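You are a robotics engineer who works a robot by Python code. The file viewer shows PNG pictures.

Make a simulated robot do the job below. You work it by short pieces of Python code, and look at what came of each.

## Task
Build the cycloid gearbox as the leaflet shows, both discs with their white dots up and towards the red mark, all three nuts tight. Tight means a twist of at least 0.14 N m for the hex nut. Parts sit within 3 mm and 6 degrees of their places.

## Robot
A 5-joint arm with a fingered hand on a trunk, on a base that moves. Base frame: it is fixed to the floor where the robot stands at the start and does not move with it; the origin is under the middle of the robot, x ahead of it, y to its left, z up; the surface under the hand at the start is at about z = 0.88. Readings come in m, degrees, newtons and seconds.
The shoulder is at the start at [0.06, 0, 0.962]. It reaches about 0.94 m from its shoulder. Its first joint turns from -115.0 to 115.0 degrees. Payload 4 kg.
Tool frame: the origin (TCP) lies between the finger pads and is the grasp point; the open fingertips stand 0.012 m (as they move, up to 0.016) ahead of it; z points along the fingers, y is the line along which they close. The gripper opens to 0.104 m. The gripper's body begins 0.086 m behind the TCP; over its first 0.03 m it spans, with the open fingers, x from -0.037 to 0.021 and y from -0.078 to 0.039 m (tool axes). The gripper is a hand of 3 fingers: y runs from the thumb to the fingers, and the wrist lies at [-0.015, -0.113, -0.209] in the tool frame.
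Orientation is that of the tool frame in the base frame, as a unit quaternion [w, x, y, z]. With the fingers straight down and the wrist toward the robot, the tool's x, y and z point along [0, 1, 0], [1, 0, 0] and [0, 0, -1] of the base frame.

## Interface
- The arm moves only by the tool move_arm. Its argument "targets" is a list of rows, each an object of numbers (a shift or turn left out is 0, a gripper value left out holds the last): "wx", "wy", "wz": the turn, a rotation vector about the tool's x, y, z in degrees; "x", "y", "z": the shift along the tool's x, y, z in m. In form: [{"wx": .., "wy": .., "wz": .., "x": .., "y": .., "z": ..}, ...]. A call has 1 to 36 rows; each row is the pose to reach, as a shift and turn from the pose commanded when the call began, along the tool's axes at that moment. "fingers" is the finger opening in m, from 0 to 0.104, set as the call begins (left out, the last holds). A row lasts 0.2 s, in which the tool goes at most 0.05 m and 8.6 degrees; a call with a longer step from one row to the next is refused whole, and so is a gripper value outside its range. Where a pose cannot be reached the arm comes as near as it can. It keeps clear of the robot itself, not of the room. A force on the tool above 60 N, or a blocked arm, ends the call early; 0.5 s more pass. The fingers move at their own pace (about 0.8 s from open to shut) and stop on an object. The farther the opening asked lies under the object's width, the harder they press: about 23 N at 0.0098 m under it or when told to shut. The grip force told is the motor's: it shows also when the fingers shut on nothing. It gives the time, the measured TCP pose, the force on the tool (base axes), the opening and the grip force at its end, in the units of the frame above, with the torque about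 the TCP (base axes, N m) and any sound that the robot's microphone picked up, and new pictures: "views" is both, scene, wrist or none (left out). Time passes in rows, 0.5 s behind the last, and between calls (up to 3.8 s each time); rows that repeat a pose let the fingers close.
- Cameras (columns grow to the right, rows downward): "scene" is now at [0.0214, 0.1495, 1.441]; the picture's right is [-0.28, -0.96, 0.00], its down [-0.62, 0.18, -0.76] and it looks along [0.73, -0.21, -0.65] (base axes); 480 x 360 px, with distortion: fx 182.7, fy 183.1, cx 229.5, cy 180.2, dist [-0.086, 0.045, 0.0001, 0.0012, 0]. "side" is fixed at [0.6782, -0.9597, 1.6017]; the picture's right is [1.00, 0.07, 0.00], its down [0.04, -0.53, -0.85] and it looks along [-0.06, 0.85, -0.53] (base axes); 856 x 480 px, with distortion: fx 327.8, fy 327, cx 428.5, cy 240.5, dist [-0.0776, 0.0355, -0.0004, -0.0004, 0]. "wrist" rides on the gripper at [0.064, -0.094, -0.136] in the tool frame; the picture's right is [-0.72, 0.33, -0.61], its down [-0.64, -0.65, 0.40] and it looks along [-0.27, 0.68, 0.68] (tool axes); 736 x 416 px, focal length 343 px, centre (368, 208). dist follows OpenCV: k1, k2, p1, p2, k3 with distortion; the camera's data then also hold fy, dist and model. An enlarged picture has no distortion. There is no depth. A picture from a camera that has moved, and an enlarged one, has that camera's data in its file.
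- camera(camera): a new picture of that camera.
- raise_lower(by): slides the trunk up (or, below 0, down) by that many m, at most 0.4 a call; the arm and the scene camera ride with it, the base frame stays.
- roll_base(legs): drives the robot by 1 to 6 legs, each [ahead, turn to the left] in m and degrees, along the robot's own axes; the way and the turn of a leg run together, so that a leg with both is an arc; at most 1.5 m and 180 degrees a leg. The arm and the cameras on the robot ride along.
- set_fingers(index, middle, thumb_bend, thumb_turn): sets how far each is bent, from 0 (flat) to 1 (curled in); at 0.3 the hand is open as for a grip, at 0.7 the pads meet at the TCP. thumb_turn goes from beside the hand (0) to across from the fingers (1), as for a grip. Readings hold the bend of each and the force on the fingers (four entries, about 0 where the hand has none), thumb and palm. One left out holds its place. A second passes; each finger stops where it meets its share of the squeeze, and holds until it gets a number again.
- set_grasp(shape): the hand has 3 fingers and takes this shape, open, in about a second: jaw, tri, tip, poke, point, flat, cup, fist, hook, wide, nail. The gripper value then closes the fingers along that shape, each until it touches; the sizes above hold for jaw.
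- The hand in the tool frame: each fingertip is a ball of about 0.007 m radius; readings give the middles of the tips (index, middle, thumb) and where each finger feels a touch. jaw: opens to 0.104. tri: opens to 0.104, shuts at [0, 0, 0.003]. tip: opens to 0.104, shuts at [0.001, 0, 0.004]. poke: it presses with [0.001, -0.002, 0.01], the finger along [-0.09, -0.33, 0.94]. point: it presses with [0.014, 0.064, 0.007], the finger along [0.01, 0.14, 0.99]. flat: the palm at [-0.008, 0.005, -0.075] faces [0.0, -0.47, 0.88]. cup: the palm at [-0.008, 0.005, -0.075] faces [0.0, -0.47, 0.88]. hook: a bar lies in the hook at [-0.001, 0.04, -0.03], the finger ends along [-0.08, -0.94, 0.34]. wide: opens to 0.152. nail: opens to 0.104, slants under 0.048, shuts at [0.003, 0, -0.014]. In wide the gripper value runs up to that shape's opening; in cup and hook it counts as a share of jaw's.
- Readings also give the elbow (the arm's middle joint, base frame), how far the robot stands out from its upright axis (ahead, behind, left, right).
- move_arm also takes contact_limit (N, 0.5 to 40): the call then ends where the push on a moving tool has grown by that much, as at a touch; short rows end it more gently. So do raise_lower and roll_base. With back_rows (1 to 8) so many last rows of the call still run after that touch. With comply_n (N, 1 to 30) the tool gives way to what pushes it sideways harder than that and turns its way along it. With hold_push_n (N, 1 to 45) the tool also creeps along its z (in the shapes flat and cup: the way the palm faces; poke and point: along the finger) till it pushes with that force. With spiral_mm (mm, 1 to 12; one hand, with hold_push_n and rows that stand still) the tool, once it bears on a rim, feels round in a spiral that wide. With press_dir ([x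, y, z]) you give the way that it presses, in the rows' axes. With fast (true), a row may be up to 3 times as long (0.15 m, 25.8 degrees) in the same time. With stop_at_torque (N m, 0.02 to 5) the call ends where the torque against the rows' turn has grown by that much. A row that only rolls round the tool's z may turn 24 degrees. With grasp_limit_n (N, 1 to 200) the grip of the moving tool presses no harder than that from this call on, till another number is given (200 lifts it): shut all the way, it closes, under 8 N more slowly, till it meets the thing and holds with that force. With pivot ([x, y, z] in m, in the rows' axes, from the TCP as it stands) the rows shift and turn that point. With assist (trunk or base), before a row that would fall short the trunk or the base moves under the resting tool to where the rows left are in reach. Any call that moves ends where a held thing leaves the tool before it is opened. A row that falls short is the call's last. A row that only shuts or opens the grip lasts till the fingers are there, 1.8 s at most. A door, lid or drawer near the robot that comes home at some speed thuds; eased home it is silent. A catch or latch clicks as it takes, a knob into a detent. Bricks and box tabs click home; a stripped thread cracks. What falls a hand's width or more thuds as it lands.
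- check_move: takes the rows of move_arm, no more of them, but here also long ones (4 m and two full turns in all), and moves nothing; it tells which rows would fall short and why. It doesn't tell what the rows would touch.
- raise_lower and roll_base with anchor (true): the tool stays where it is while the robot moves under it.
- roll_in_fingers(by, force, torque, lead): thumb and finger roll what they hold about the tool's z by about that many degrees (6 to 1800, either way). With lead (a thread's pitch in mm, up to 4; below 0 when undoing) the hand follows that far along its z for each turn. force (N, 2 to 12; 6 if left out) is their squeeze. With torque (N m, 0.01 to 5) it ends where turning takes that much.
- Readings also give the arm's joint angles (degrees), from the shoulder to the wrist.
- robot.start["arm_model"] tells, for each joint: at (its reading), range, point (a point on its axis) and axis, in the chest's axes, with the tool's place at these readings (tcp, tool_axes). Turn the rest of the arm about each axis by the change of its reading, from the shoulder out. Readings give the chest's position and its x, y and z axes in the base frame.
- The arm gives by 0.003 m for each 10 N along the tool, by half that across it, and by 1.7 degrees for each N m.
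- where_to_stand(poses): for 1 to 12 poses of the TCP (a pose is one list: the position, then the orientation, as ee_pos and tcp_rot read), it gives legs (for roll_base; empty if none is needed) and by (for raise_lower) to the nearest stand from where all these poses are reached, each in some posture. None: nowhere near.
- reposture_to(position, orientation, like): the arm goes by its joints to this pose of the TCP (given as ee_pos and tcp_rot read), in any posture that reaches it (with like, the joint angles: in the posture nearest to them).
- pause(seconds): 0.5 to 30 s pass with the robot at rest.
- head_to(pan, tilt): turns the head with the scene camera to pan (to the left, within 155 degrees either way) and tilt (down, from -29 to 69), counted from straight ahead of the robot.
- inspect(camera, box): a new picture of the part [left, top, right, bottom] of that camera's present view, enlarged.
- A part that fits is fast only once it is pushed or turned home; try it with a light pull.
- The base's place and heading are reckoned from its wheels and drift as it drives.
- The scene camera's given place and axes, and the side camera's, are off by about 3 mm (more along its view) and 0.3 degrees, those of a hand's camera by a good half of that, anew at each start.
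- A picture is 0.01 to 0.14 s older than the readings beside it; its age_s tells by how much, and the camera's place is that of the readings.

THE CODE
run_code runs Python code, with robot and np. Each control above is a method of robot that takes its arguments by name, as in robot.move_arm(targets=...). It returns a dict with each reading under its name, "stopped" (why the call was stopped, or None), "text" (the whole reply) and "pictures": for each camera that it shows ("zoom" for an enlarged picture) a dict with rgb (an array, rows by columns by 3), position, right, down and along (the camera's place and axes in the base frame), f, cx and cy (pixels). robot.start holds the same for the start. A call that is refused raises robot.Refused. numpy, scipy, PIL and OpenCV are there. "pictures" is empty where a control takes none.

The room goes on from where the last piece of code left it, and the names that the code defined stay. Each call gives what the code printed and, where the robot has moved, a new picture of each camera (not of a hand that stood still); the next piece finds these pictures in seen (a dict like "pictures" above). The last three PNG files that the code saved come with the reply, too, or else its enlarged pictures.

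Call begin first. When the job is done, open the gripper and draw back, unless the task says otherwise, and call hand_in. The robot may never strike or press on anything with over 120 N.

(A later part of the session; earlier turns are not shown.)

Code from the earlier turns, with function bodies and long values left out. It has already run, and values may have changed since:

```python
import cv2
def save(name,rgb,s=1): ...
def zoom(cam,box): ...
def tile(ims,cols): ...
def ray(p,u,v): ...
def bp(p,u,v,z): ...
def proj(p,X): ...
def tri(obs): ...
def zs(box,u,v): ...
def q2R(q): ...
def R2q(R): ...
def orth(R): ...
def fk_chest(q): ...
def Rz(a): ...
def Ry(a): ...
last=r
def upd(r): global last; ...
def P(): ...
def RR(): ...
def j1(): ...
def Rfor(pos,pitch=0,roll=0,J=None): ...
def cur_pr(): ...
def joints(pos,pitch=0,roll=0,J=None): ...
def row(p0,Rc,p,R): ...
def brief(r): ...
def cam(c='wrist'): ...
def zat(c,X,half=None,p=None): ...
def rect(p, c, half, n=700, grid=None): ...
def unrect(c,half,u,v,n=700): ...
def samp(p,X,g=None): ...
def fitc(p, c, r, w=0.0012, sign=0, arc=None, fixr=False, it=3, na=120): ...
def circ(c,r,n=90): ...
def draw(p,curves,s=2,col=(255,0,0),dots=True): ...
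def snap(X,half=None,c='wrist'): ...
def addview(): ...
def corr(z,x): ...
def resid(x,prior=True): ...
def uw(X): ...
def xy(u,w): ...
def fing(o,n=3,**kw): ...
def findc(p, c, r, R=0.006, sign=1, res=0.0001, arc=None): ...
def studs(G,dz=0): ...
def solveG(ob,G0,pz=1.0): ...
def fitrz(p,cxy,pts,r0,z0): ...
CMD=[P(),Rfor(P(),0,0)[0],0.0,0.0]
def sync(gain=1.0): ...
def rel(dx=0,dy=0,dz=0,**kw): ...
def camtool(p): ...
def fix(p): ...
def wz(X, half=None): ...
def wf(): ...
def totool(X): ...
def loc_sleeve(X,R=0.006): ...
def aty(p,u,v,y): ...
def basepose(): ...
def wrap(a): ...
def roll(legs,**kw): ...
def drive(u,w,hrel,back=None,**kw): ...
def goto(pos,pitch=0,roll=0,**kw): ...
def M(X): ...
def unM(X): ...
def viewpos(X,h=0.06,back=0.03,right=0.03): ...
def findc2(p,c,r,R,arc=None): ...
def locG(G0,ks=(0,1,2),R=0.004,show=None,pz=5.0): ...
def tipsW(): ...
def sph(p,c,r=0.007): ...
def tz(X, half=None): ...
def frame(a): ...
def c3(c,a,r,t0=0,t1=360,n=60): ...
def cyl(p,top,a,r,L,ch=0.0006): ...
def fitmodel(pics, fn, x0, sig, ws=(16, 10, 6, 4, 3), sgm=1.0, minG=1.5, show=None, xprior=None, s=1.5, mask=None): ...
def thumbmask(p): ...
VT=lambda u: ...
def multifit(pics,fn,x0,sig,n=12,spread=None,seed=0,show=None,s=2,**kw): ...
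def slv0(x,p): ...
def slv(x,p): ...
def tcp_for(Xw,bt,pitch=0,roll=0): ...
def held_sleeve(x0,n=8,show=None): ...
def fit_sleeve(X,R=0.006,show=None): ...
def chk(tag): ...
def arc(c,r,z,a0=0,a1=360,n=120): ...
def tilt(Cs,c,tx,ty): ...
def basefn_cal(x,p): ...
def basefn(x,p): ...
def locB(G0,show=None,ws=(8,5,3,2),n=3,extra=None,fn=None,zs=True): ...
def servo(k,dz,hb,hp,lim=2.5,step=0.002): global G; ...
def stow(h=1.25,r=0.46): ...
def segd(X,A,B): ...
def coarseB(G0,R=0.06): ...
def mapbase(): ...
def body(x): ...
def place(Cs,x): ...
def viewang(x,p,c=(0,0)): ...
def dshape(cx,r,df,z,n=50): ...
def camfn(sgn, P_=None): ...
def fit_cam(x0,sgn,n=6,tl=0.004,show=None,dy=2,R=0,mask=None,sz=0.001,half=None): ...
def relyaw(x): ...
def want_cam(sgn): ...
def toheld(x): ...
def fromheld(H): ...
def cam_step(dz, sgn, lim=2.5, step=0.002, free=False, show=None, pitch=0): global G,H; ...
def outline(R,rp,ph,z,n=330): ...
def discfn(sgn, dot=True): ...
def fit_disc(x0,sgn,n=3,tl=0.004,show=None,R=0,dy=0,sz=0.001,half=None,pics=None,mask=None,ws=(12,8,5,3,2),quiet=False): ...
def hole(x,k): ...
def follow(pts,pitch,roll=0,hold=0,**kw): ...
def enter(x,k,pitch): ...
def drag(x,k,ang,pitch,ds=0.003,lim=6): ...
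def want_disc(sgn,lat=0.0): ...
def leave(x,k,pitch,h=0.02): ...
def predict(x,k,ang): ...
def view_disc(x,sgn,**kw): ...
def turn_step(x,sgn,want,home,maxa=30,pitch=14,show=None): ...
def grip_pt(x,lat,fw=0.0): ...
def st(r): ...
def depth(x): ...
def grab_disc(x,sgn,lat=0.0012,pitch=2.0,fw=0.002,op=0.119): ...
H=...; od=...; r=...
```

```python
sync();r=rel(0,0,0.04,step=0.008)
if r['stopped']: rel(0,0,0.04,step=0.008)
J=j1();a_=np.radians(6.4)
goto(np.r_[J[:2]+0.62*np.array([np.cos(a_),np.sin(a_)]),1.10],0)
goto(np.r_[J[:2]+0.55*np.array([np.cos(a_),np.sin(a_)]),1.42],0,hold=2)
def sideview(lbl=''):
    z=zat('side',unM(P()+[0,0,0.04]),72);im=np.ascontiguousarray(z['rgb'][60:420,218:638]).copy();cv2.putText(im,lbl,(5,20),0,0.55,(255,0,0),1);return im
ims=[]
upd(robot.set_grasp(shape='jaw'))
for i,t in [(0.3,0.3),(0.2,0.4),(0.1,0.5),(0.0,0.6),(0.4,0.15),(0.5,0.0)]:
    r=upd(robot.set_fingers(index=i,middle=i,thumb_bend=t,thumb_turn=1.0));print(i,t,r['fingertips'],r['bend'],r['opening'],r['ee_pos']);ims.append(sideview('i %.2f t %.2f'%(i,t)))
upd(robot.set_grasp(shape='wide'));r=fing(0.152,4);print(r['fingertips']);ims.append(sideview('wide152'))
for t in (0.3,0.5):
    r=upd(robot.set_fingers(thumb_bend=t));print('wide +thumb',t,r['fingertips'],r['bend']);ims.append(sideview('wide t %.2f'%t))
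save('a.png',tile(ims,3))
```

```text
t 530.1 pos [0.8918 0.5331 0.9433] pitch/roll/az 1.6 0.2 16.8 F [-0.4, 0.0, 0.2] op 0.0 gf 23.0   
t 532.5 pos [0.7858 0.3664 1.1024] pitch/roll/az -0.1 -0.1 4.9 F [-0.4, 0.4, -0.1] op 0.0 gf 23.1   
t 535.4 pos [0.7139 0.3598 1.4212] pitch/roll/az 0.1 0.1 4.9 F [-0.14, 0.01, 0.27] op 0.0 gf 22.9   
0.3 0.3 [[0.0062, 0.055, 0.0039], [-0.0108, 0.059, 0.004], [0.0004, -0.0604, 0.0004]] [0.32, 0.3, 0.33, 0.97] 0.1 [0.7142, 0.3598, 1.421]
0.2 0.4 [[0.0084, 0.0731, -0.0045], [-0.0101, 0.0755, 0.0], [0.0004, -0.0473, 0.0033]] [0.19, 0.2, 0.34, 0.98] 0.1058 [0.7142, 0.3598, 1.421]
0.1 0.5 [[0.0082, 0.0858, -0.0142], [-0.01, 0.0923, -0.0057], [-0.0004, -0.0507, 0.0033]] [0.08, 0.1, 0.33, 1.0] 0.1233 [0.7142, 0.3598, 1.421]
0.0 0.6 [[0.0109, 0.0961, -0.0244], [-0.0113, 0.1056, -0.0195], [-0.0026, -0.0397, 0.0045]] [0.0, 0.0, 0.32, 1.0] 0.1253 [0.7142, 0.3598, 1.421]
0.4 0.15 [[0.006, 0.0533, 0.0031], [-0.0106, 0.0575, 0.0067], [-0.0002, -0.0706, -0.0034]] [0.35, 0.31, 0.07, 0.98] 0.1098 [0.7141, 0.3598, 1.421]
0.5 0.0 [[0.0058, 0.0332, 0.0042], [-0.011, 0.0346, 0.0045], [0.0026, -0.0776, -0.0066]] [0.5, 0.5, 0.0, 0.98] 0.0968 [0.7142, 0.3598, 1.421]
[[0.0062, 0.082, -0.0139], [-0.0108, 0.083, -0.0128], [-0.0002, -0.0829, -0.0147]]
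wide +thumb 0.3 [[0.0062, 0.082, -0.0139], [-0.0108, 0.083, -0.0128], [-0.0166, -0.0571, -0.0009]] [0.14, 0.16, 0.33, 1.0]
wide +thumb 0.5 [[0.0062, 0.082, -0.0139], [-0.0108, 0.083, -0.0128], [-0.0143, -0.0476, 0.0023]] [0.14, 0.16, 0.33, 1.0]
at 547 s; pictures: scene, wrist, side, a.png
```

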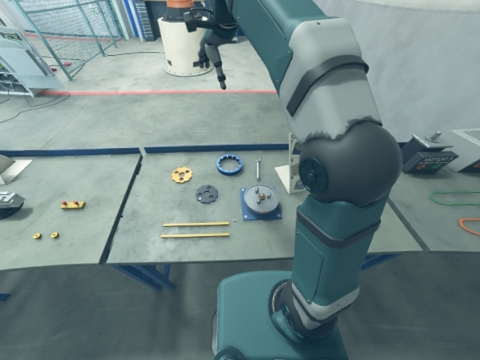

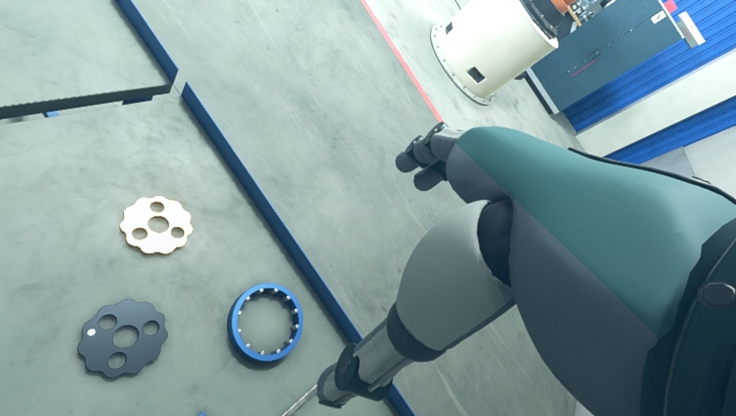

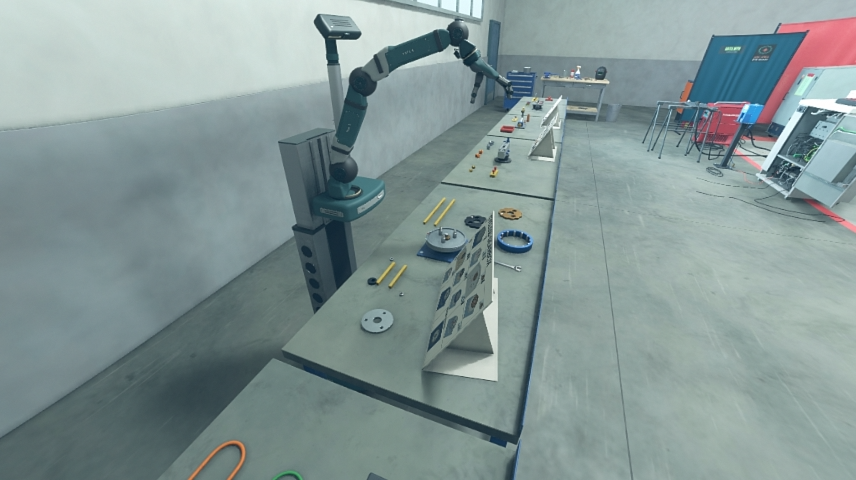

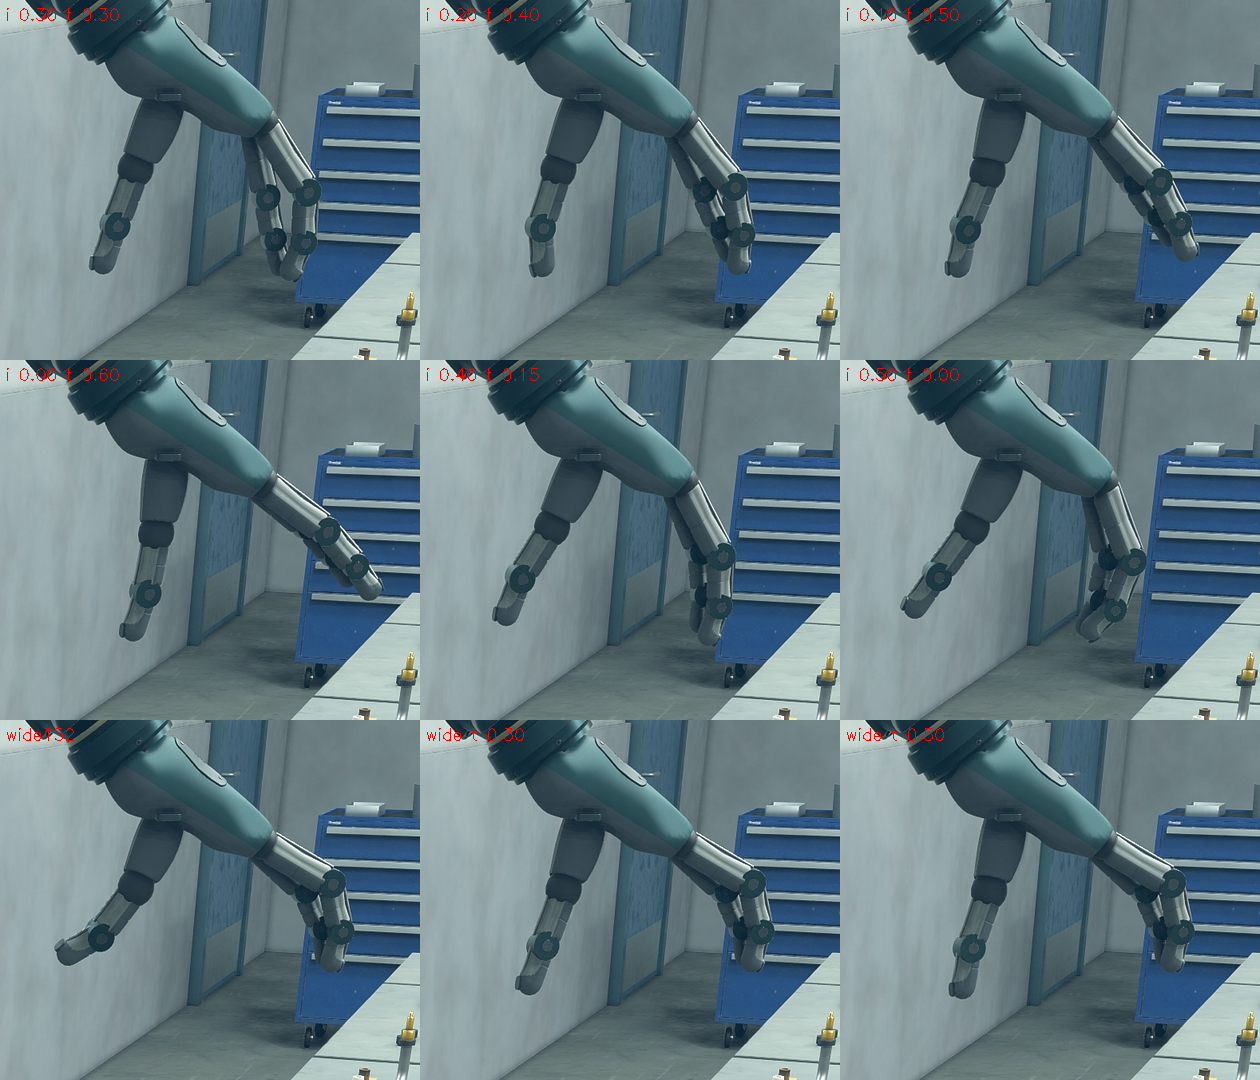

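```python
ims=[]
def sf(**kw):
    r=upd(robot.set_fingers(**kw));print(kw,r['fingertips'],r['bend'],r['opening']);return r
r=upd(robot.pause(seconds=2));print(r['fingertips']);ims.append(sideview('t .5 +2s'))
for kw in (dict(thumb_bend=0.5,thumb_turn=1.0),dict(thumb_bend=0.6),dict(thumb_bend=0.7),dict(thumb_bend=0.6,thumb_turn=0.85),dict(thumb_bend=0.5)):
    sf(**kw);r=upd(robot.pause(seconds=1));print('   ',r['fingertips'][2],r['bend']);ims.append(sideview(str(list(kw.values()))))
upd(robot.set_grasp(shape='jaw'))
for o in (0.08,0.06):
    r=fing(o,4);print('jaw',o,r['fingertips'],r['bend']);ims.append(sideview('jaw %.3f'%o))
upd(robot.set_grasp(shape='nail'))
for o in (0.08,0.07,0.06,0.048):
    r=fing(o,4);print('nail',o,r['fingertips'],r['bend']);ims.append(sideview('nail %.3f'%o))
save('a.png',tile([i[30:330,40:400] for i in ims],4))
```

```text
[[0.0062, 0.082, -0.0139], [-0.0108, 0.083, -0.0128], [-0.0149, -0.0484, 0.0028]]
{'thumb_bend': 0.5, 'thumb_turn': 1.0} [[0.0062, 0.082, -0.0139], [-0.0108, 0.083, -0.0128], [-0.0019, -0.0509, 0.0028]] [0.14, 0.16, 0.33, 1.0] 0.1194
    [-0.0019, -0.0509, 0.0028] [0.14, 0.16, 0.33, 1.0]
{'thumb_bend': 0.6} [[0.0062, 0.082, -0.0139], [-0.0108, 0.083, -0.0128], [-0.003, -0.039, 0.0054]] [0.14, 0.16, 0.33, 1.0] 0.108
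    [-0.0031, -0.0399, 0.0042] [0.14, 0.16, 0.33, 1.0]
{'thumb_bend': 0.7} [[0.0062, 0.082, -0.0139], [-0.0108, 0.083, -0.0128], [-0.0017, -0.0187, 0.0054]] [0.14, 0.16, 0.32, 1.0] 0.0888
    [-0.0012, -0.0206, 0.0057] [0.14, 0.16, 0.76, 1.0]
{'thumb_bend': 0.6, 'thumb_turn': 0.85} [[0.0062, 0.082, -0.0139], [-0.0108, 0.083, -0.0128], [0.0198, -0.041, 0.0054]] [0.14, 0.16, 0.33, 0.89] 0.1108
    [0.02, -0.0419, 0.0044] [0.14, 0.16, 0.33, 0.89]
{'thumb_bend': 0.5} [[0.0062, 0.082, -0.0139], [-0.0108, 0.083, -0.0128], [0.021, -0.0539, 0.0021]] [0.14, 0.16, 0.33, 0.91] 0.1217
    [0.0207, -0.0515, 0.0018] [0.14, 0.16, 0.33, 0.92]
jaw 0.08 [[0.0062, 0.0468, 0.0033], [-0.0104, 0.0468, 0.0041], [0.0001, -0.0482, 0.0035]] [0.39, 0.4, 0.41, 0.99]
jaw 0.06 [[0.0066, 0.0371, 0.0036], [-0.0111, 0.0365, 0.0041], [0.0002, -0.0377, 0.003]] [0.47, 0.47, 0.48, 1.0]
nail 0.08 [[0.0001, 0.0474, 0.0047], [-0.0091, -0.0037, -0.0466], [-0.0004, -0.0477, 0.0029]] [0.39, 0.93, 0.39, 0.98]
nail 0.07 [[0.0003, 0.0423, 0.0027], [-0.0091, -0.0037, -0.0466], [-0.0016, -0.0432, 0.002]] [0.43, 0.93, 0.45, 1.0]
nail 0.06 [[0.0002, 0.0369, -0.0052], [-0.0091, -0.0037, -0.0466], [-0.0003, -0.0375, -0.0065]] [0.5, 0.93, 0.38, 1.0]
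nail 0.048 [[0.0015, 0.0306, -0.0139], [-0.0091, -0.0037, -0.0466], [0.0003, -0.0315, -0.0145]] [0.6, 0.93, 0.38, 1.0]
at 571 s; pictures: scene, wrist, side, a.png
```

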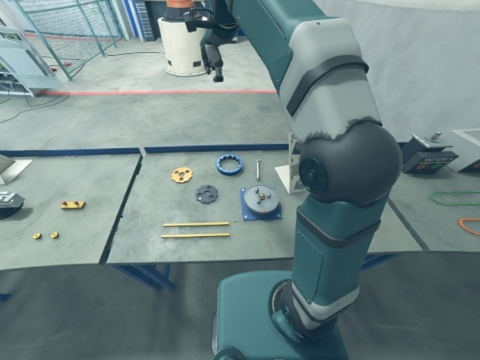

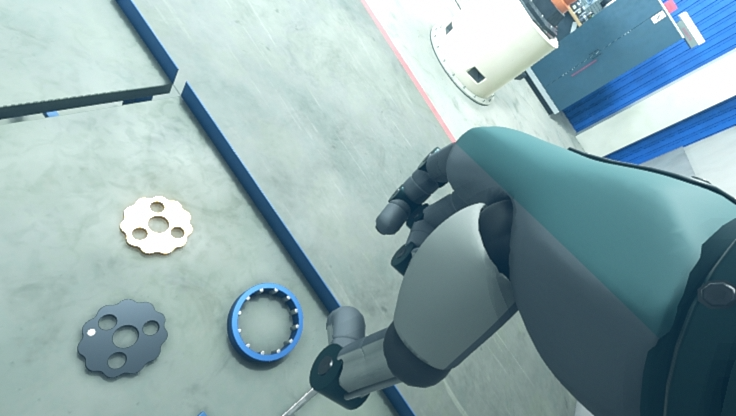

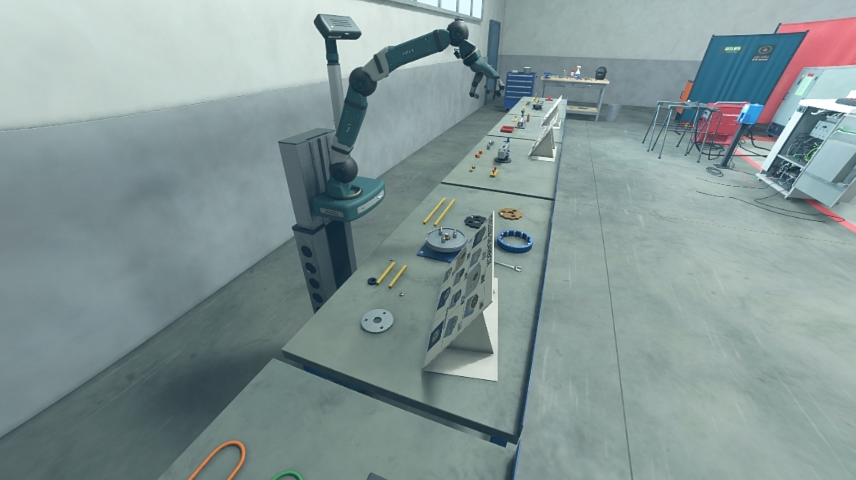

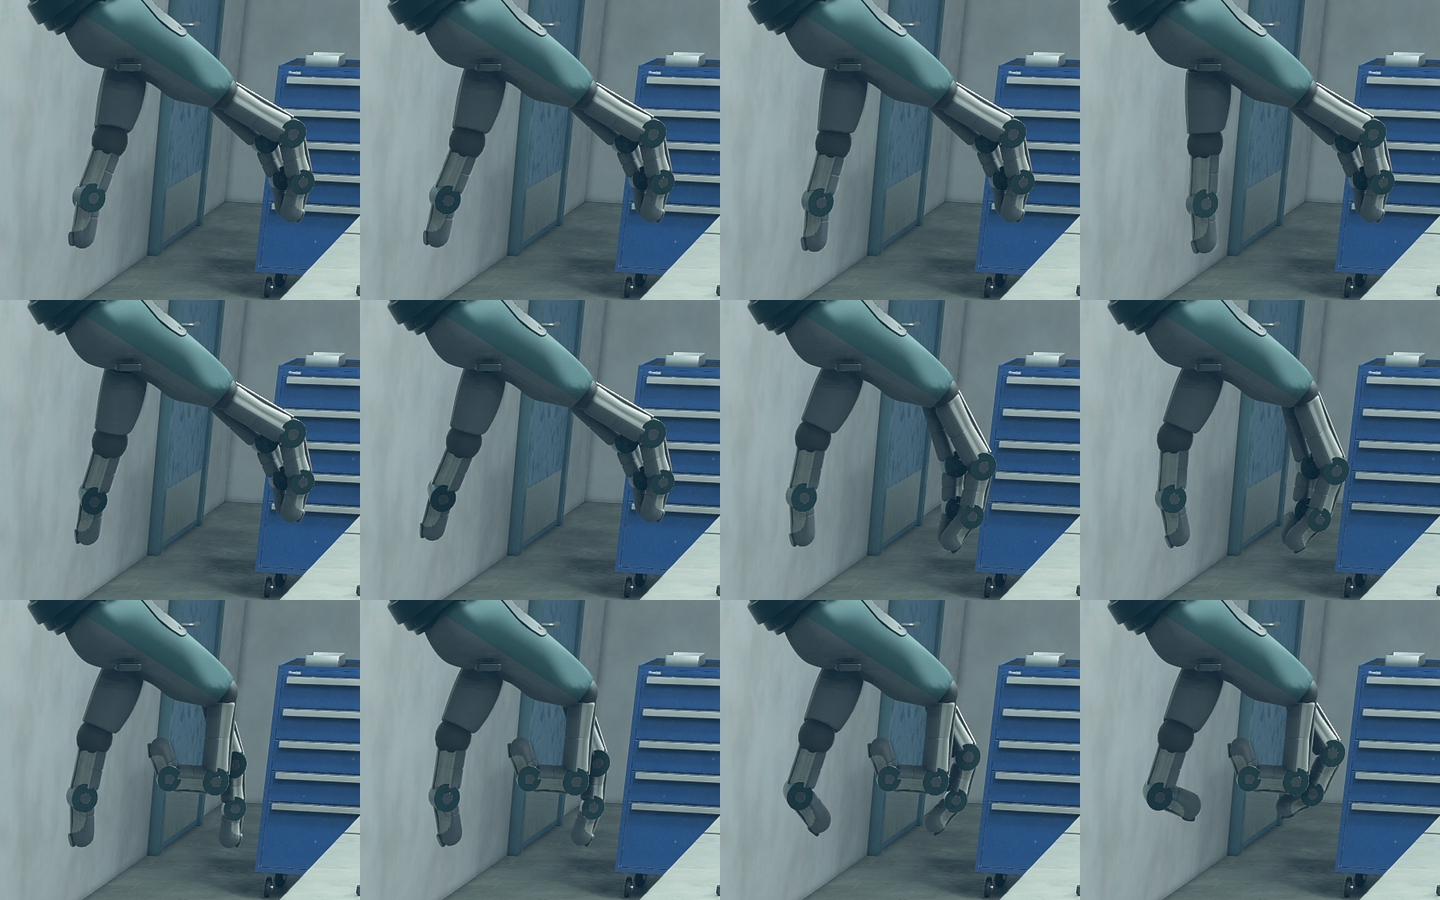

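```python
ims=[]
for o in (0.06,0.065):
    upd(robot.set_grasp(shape='nail'));r=fing(0.08,3);r=fing(o,4);print('nail',o,r['fingertips'][2])
    for i,m in ((0.1,0.12),(0.15,0.17),(0.2,0.22),(0.25,0.25)):
        sf(index=i,middle=m);r=upd(robot.pause(seconds=1));print('    ',r['fingertips'],r['ee_pos']);ims.append(sideview('%.3f %.2f %.2f'%(o,i,m)))
save('a.png',tile([i[30:330,40:400] for i in ims],4))
```

```text
nail 0.06 [0.0007, -0.0382, -0.0063]
{'index': 0.1, 'middle': 0.12} [[0.008, 0.0667, -0.0048], [-0.0101, 0.011, -0.0204], [0.0007, -0.0382, -0.0063]] [0.27, 0.76, 0.38, 1.0] 0.0901
     [[0.0092, 0.0834, -0.0117], [-0.0098, 0.049, -0.0054], [0.0007, -0.0382, -0.0063]] [0.7142, 0.3598, 1.421]
{'index': 0.15, 'middle': 0.17} [[0.0077, 0.0802, -0.0081], [-0.0109, 0.069, -0.0004], [0.0007, -0.0382, -0.0063]] [0.15, 0.24, 0.38, 0.99] 0.1029
     [[0.0077, 0.0802, -0.0081], [-0.0109, 0.0805, -0.0024], [0.0007, -0.0382, -0.0063]] [0.7142, 0.3598, 1.421]
{'index': 0.2, 'middle': 0.22} [[0.0074, 0.0735, -0.0036], [-0.0105, 0.0731, 0.001], [0.0002, -0.0367, -0.0063]] [0.2, 0.22, 0.37, 0.99] 0.0952
     [[0.0074, 0.0735, -0.0036], [-0.0105, 0.0731, 0.001], [0.0001, -0.0382, -0.0058]] [0.7142, 0.3598, 1.421]
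{'index': 0.25, 'middle': 0.25} [[0.0069, 0.0647, -0.0002], [-0.011, 0.0672, 0.0021], [0.0001, -0.0382, -0.0058]] [0.25, 0.25, 0.38, 0.99] 0.0884
     [[0.0069, 0.0647, -0.0002], [-0.011, 0.0672, 0.0021], [0.0001, -0.0382, -0.0058]] [0.7142, 0.3598, 1.421]
nail 0.065 [0.0002, -0.0317, 0.0022]
{'index': 0.1, 'middle': 0.12} [[0.0096, 0.0749, -0.0067], [-0.0098, 0.0084, -0.0241], [0.0002, -0.0322, 0.0024]] [0.2, 0.79, 0.5, 1.0] 0.0934
     [[0.0089, 0.0845, -0.0114], [-0.0097, 0.0421, -0.008], [0.0002, -0.0322, 0.0024]] [0.7142, 0.3598, 1.421]
{'index': 0.15, 'middle': 0.17} [[0.0092, 0.0782, -0.0079], [-0.0106, 0.0647, -0.0012], [0.0002, -0.0322, 0.0024]] [0.15, 0.28, 0.5, 0.99] 0.0976
     [[0.0084, 0.0783, -0.007], [-0.0101, 0.081, -0.0013], [0.0002, -0.0322, 0.0024]] [0.7142, 0.3598, 1.421]
{'index': 0.2, 'middle': 0.22} [[0.0079, 0.0699, -0.0031], [-0.011, 0.0728, 0.0007], [0.0002, -0.0322, 0.0024]] [0.21, 0.22, 0.5, 0.99] 0.0889
     [[0.0086, 0.0705, -0.0019], [-0.011, 0.0728, 0.0007], [0.0002, -0.0322, 0.0024]] [0.7142, 0.3598, 1.421]
{'index': 0.25, 'middle': 0.25} [[0.007, 0.0645, 0.0007], [-0.011, 0.0678, 0.0031], [0.0002, -0.0322, 0.0024]] [0.26, 0.25, 0.58, 0.99] 0.0819
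     [[0.007, 0.0645, 0.0007], [-0.011, 0.0678, 0.0031], [0.0002, -0.0322, 0.0024]] [0.7142, 0.3598, 1.421]
at 596 s; pictures: scene, wrist, side, a.png
```

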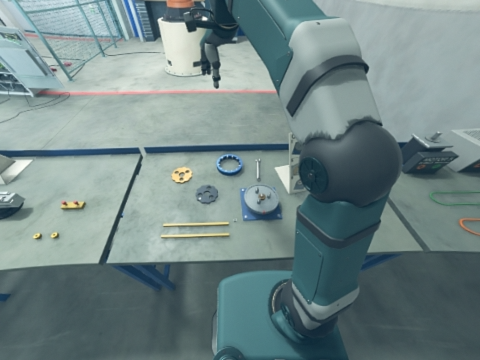

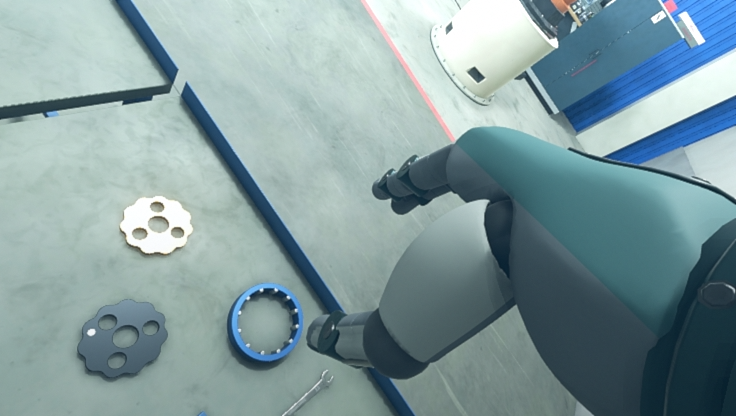

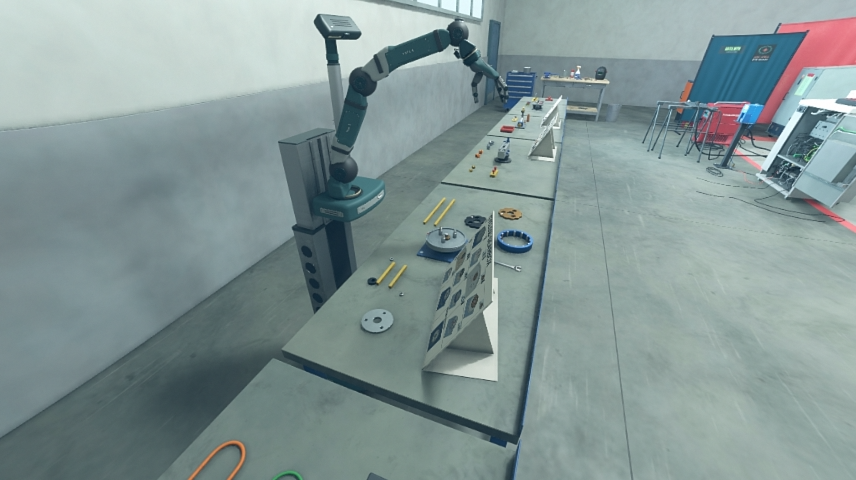

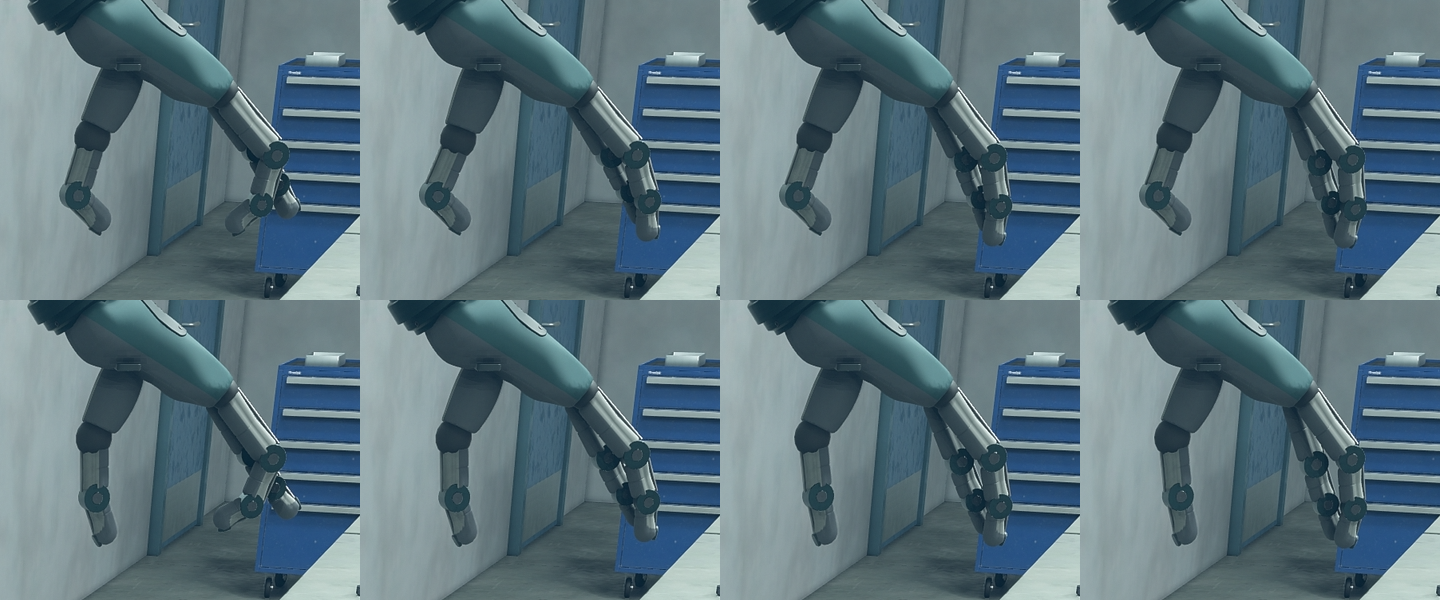

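```python
ims=[]
upd(robot.set_grasp(shape='wide'));r=fing(0.14,4);print(r['fingertips'])
for t in (0.3,0.34,0.38,0.41,0.44,0.47,0.5,0.75,0.8,0.9):
    r=upd(robot.set_fingers(thumb_bend=t,thumb_turn=0.98));r=upd(robot.pause(seconds=0.6));print(t,r['fingertips'][2],r['bend'][2:]);ims.append(sideview('%.2f'%t))
save('a.png',tile([i[10:330,40:320] for i in ims],5))
```

```text
[[0.0064, 0.0758, -0.0088], [-0.0111, 0.0765, -0.0077], [-0.0002, -0.0785, -0.0099]]
0.3 [0.0033, -0.0605, 0.0028] [0.23, 0.96]
0.34 [0.0035, -0.0545, 0.0021] [0.33, 0.97]
0.38 [0.0013, -0.0558, 0.0023] [0.33, 0.99]
0.41 [0.0008, -0.0565, 0.0026] [0.33, 1.0]
0.44 [0.0008, -0.0565, 0.0026] [0.33, 1.0]
0.47 [0.001, -0.0556, 0.0017] [0.33, 1.0]
0.5 [-0.0002, -0.0522, 0.003] [0.33, 1.0]
0.75 [0.0036, 0.0009, -0.0004] [0.75, 1.0]
0.8 [0.0102, 0.002, 0.0005] [0.83, 0.94]
0.9 [0.0201, 0.0111, -0.0057] [0.92, 0.65]
at 615 s; pictures: scene, wrist, side, a.png
```

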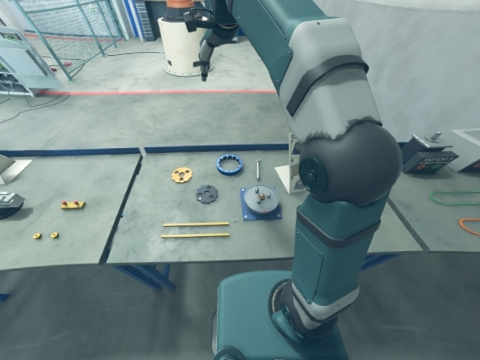

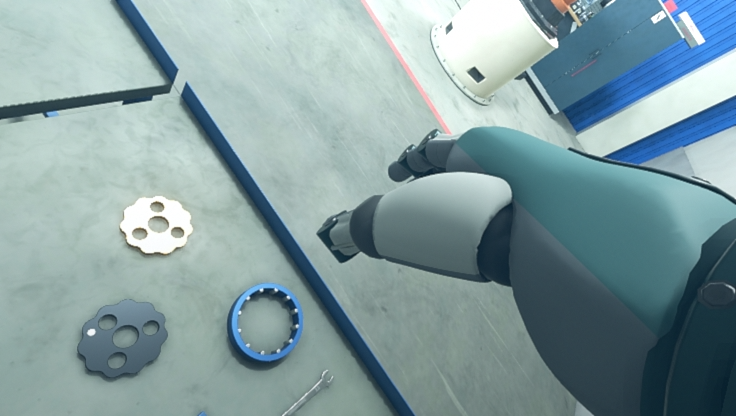

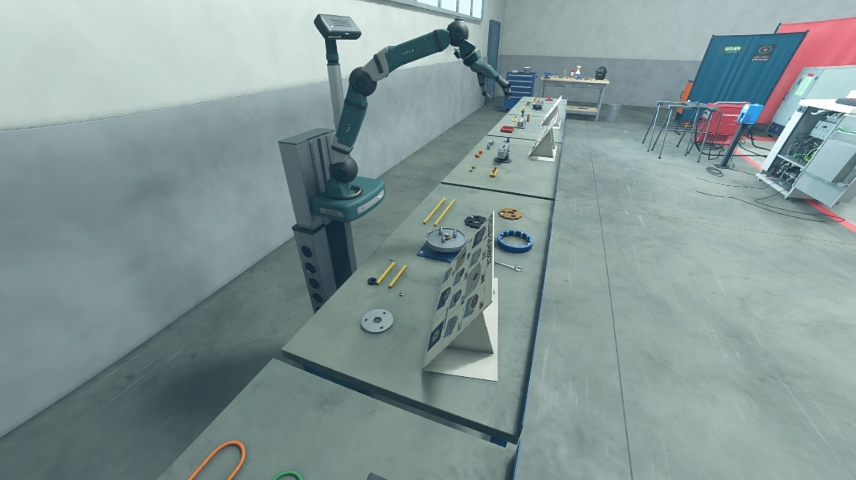

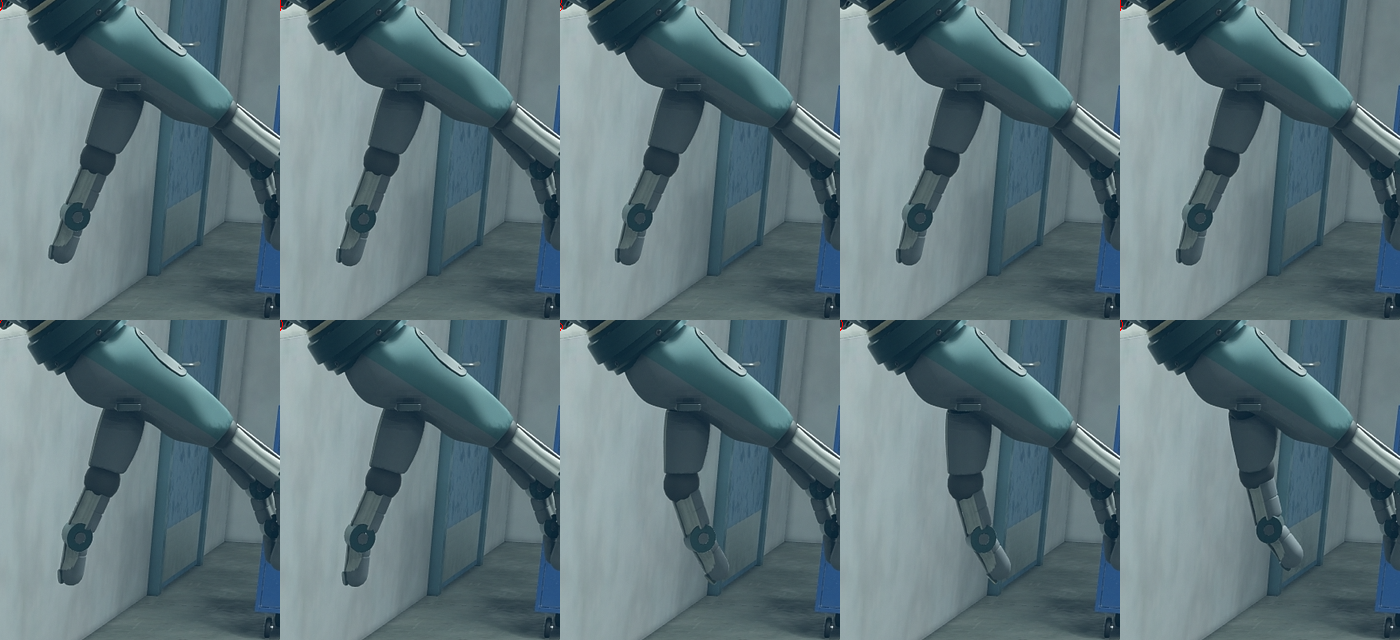

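```python
import inspect as _i
r=robot.set_grasp(shape='jaw');upd(r);print(r['text'])
```

```text
clock: 616.2
ee_pos: [0.7141, 0.3598, 1.421]
tcp_rot: [0.001, 0.677, 0.736, 0.0]
wrist_force: [-0.3, 0.6, -0.6]
torque: [-0.01, -0.02, -0.01]
opening: 0.0962
grasp_force: 0.0
shape: jaw
bend: [0.31, 0.3, 0.33, 0.95]
finger forces: [0.1, 0.0, 0.0, 0.0, 0.0, 0.0]
fingertips: [[0.0064, 0.0584, 0.0022], [-0.0111, 0.0601, 0.0039], [0.0029, -0.0562, 0.0033]]
joint angles: [-22.0, 12.5, 0.0, 59.1, 0.0, 71.3, -0.1]
elbow: [0.2782, 0.3089, 1.4819]
trunk travel left (down, up): [-0.673, 0.317]
robot x, y, heading: [0.1113, 0.3191, -17.2]
stands out: [0.641, 0.286, 0.326, 0.326]
chest position: [0.1111, 0.3161, 1.1594]
chest axes: [[0.9554, -0.2953, 0.0], [0.2953, 0.9554, -0.0001], [0.0001, 0.0001, 1.0]]
head pan, tilt: [0.0, 49.9]
at 616 s; pictures: scene, wrist, side
```

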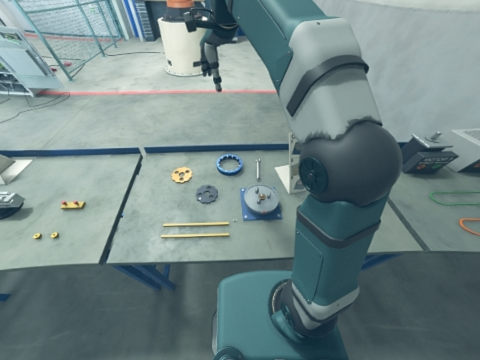

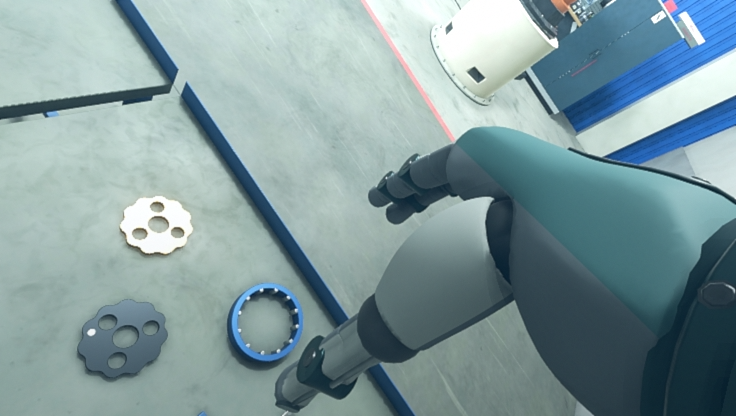

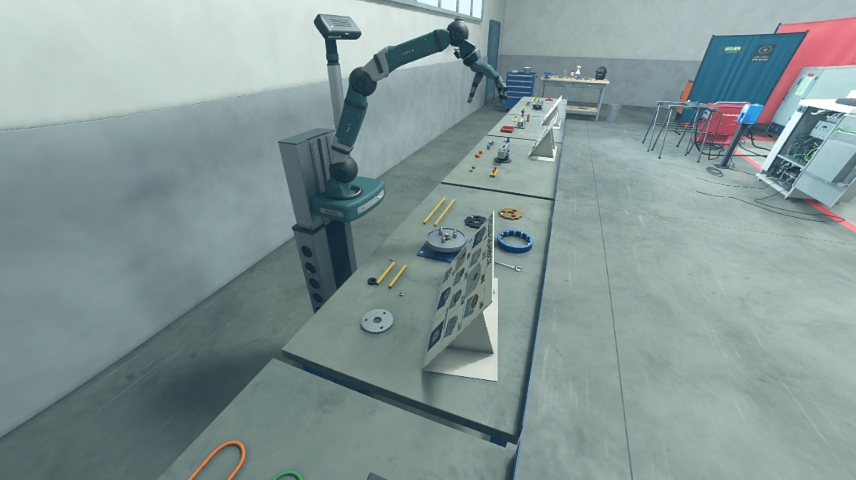

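```python
sync();print(CMD[0],CMD[2:],j1())
x=np.array([0.892,0.528,0.8898,199,0,0])
gp=grip_pt(x,0,0.035);print(gp,joints([gp[0],gp[1],0.892],0),joints([gp[0],gp[1],0.95],0))
r=fing(0.052,4);st(r)
vp=viewpos(x[:3],0.075,0.045,0.04)
goto([vp[0],vp[1],1.10],0,quiet=True)
x=view_disc(x,1,R=0.008,dy=4,show='a.png')
print(want_disc(1))
```

```text
[0.7141 0.3598 1.421 ] [np.float64(0.07740429716118769), np.float64(0.05654236253517031)] [0.1684 0.2984 1.1594]
[0.9256 0.5379 0.8898] [16.474  76.4331 36.1263 30.4406  0.    ] [16.474  70.59   38.0277 34.3823  0.    ]
   F [0.05, -0.03, 0.03] T [-0.02, -0.02, -0.01] z 1.421 op 0.0519 gf 0.1 ff [0.1, 0.1, 0.0, 0.1, 0.0, 0.0] 
   tips [[0.0063, 0.0335, 0.0037], [-0.0102, 0.0331, 0.0036], [0.0004, -0.0346, 0.0027]] 
   touch None
disc [0.887  0.526  0.8906] uw [0.7939 0.746 ] yaw 198.67 rel 182.24 tilt [ 0.3 -0.3] tool [41.6 37.4 74.2] q 0.87
181.59870085711802
at 623 s; pictures: scene, wrist, side, a.png
```

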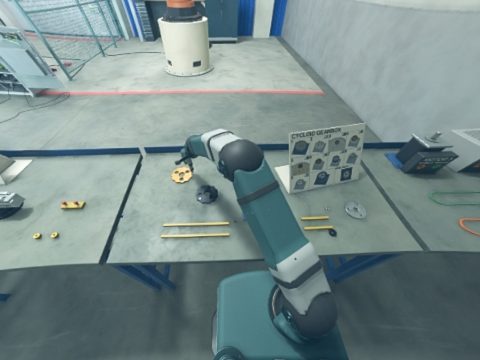

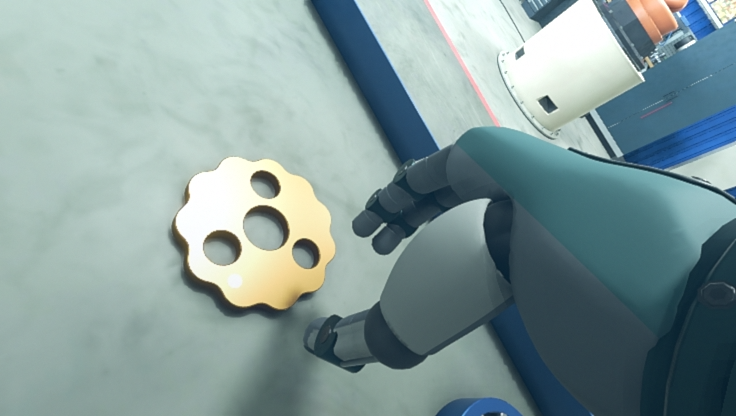

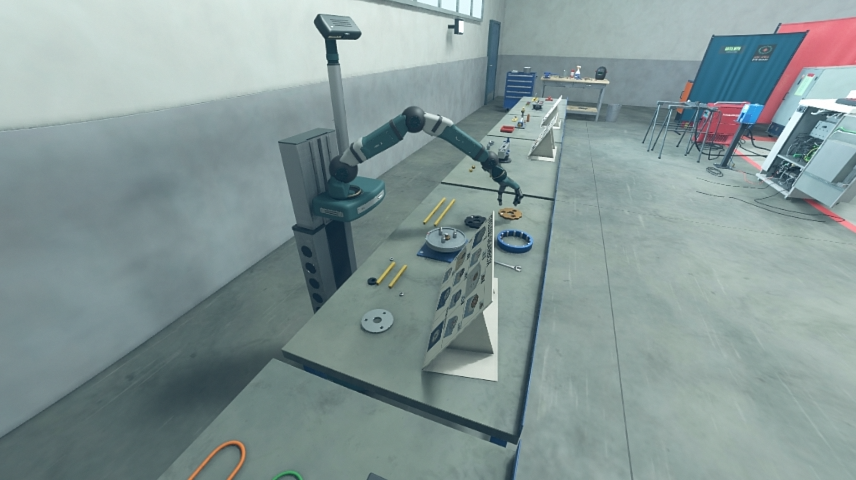

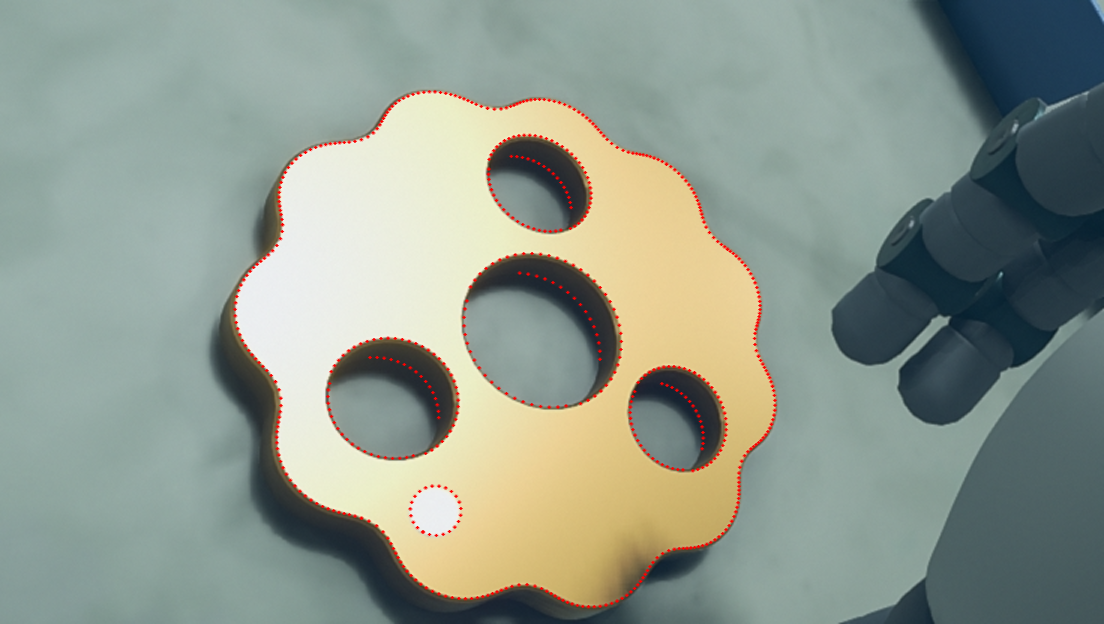

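```python
def grabA(x,sgn,lat=0.0,fw=0.0345,pitch=0.0):
    gp=grip_pt(x,lat,fw);goto([gp[0],gp[1],0.925],pitch,hold=1,gain=0,quiet=True)
    goto([gp[0],gp[1],0.910],pitch,hold=1,gain=0,step=0.005,quiet=True)
    x=fit_disc(x,sgn,R=0.004);gp=grip_pt(x,lat,fw)
    goto([gp[0],gp[1],0.908],pitch,hold=1,gain=0,step=0.003,quiet=True)
    r=goto([gp[0],gp[1],0.897],pitch,hold=1,gain=0,step=0.003,contact_limit=2.5,quiet=True);assert not r['stopped'],r['text']
    x=fit_disc(x,sgn,R=0.003);gp=grip_pt(x,lat,fw)
    r=goto([gp[0],gp[1],0.885],pitch,gain=0,step=0.0015,contact_limit=2.5);st(r)
    x=fit_disc(x,sgn,R=0.003,sz=0.002,show='a.png');print('depth',depth(x));return x
x=grabA(x,1)
```

```text
disc [0.8867 0.5249 0.89  ] uw [0.7939 0.7448] yaw 198.48 rel 182.13 tilt [ 0.2 -0.4] tool [ -1.  -35.2  20. ] q 0.54
disc [0.8854 0.5252 0.8911] uw [0.7926 0.7448] yaw 198.36 rel 181.96 tilt [ 0.2 -0.5] tool [  0.7 -35.6   5.9] q 0.53
t 628.8 pos [0.9196 0.5338 0.8935] pitch/roll/az -0.1 -0.2 16.3 F [-0.3, -0.3, 0.7] op 0.052 gf 0.1 STOP: stopped in row 6: the force on the tool changed by as much as was asked; the commanded pose now lies on the row's line, as far along as the tool got 
   F [-0.3, -0.3, 0.7] T [-0.03, -0.03, 0.04] z 0.8935 op 0.052 gf 0.1 ff [0.0, 1.0, 0.0, 0.1, 0.0, 0.0] 
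   tips [[0.0063, 0.0335, 0.0037], [-0.0102, 0.0331, 0.0036], [0.0004, -0.0346, 0.0027]] 
   touch [None, [-0.0083, 0.0317, 0.0116], None]
disc [0.8865 0.5247 0.8907] uw [0.7938 0.7446] yaw 198.39 rel 182.05 tilt [ 0.2 -0.5] tool [ -0.3 -34.3   2.8] q 0.53
depth [1.5, 1.4, -0.1]
at 629 s; pictures: scene, wrist, side, a.png
```

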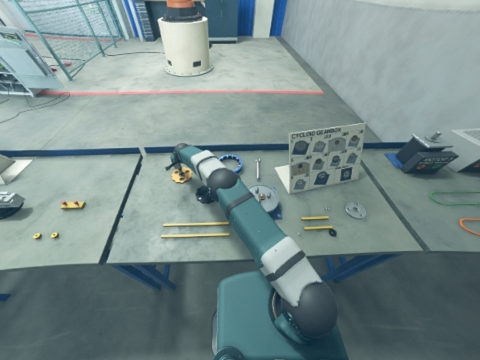

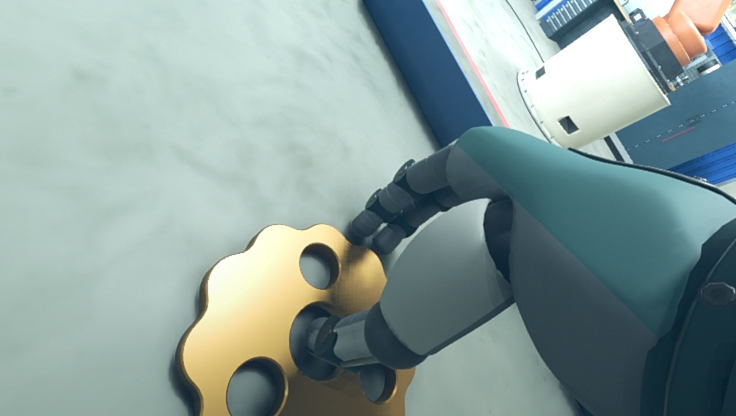

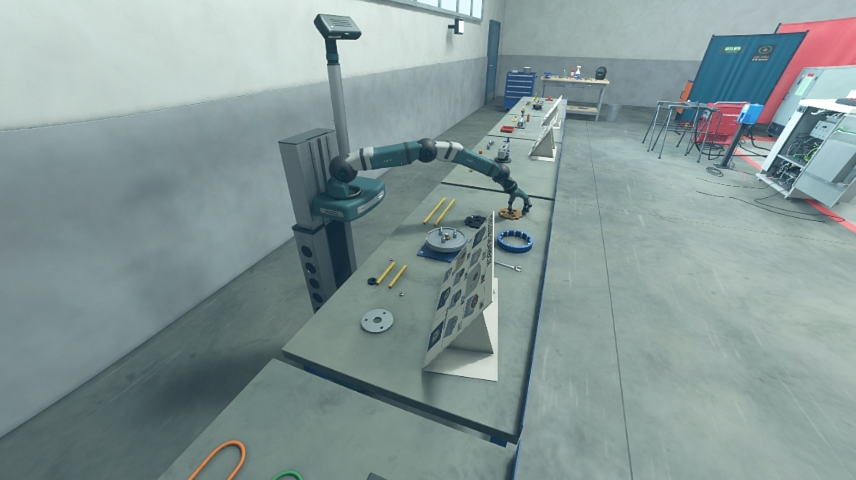

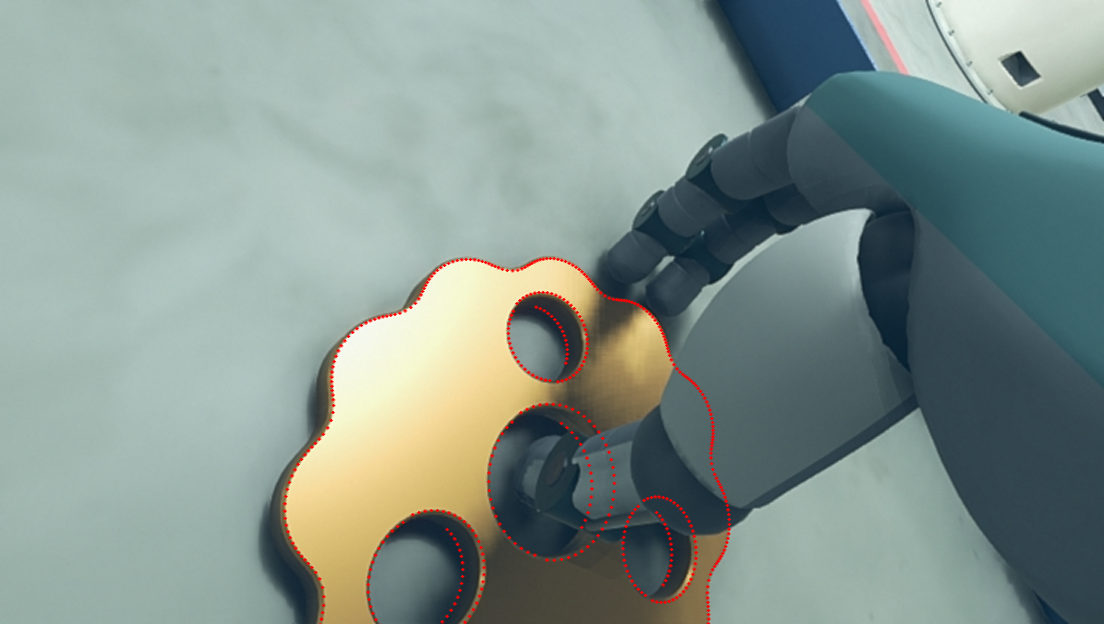

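```python
r=fing(0.0,8,grasp_limit_n=3);st(r);print(P()-CMD[0]);sync()
r=rel(0,0,-0.004,step=0.001,contact_limit=6,quiet=True);r=upd(robot.pause(seconds=0.5));st(r);print(P()-CMD[0])
x=fit_disc(x,1,R=0.003,sz=0.002,show='a.png');print('depth',depth(x))
```

```text
F [0.52, 0.35, 0.95] T [0.04, -0.06, -0.02] z 0.8936 op 0.0348 gf 2.9 ff [3.8, 2.4, 0.1, 0.0, 2.7, 0.0] 
   tips [[0.0059, 0.023, 0.0035], [-0.0111, 0.0256, 0.0041], [-0.0001, -0.0262, 0.0037]] 
   touch [[0.0056, 0.0208, 0.0078], [-0.01, 0.0205, 0.0039], [0.0001, -0.0198, 0.0029]]
[ 0.0005 -0.0005  0.0001]
   F [0.81, -0.02, 1.9] T [0.02, 0.06, 0.02] z 0.8931 op 0.0329 gf 3.0 ff [2.3, 2.5, 0.0, 0.1, 6.1, 0.1] 
   tips [[0.0059, 0.023, 0.0035], [-0.0111, 0.0256, 0.0041], [-0.0001, -0.0262, 0.0037]] 
   touch [[0.004, 0.0187, 0.0049], [-0.0103, 0.0209, 0.0032], [0.0024, -0.0235, 0.0064]]
[0.0001 0.0001 0.    ]
disc [0.8868 0.5237 0.89  ] uw [0.7943 0.7437] yaw 198.37 rel 182.10 tilt [ 0.1 -0.5] tool [ -0.7 -34.8   3.1] q 0.57
depth [0.9, 1.5, 0.7]
at 633 s; pictures: scene, wrist, side, a.png
```

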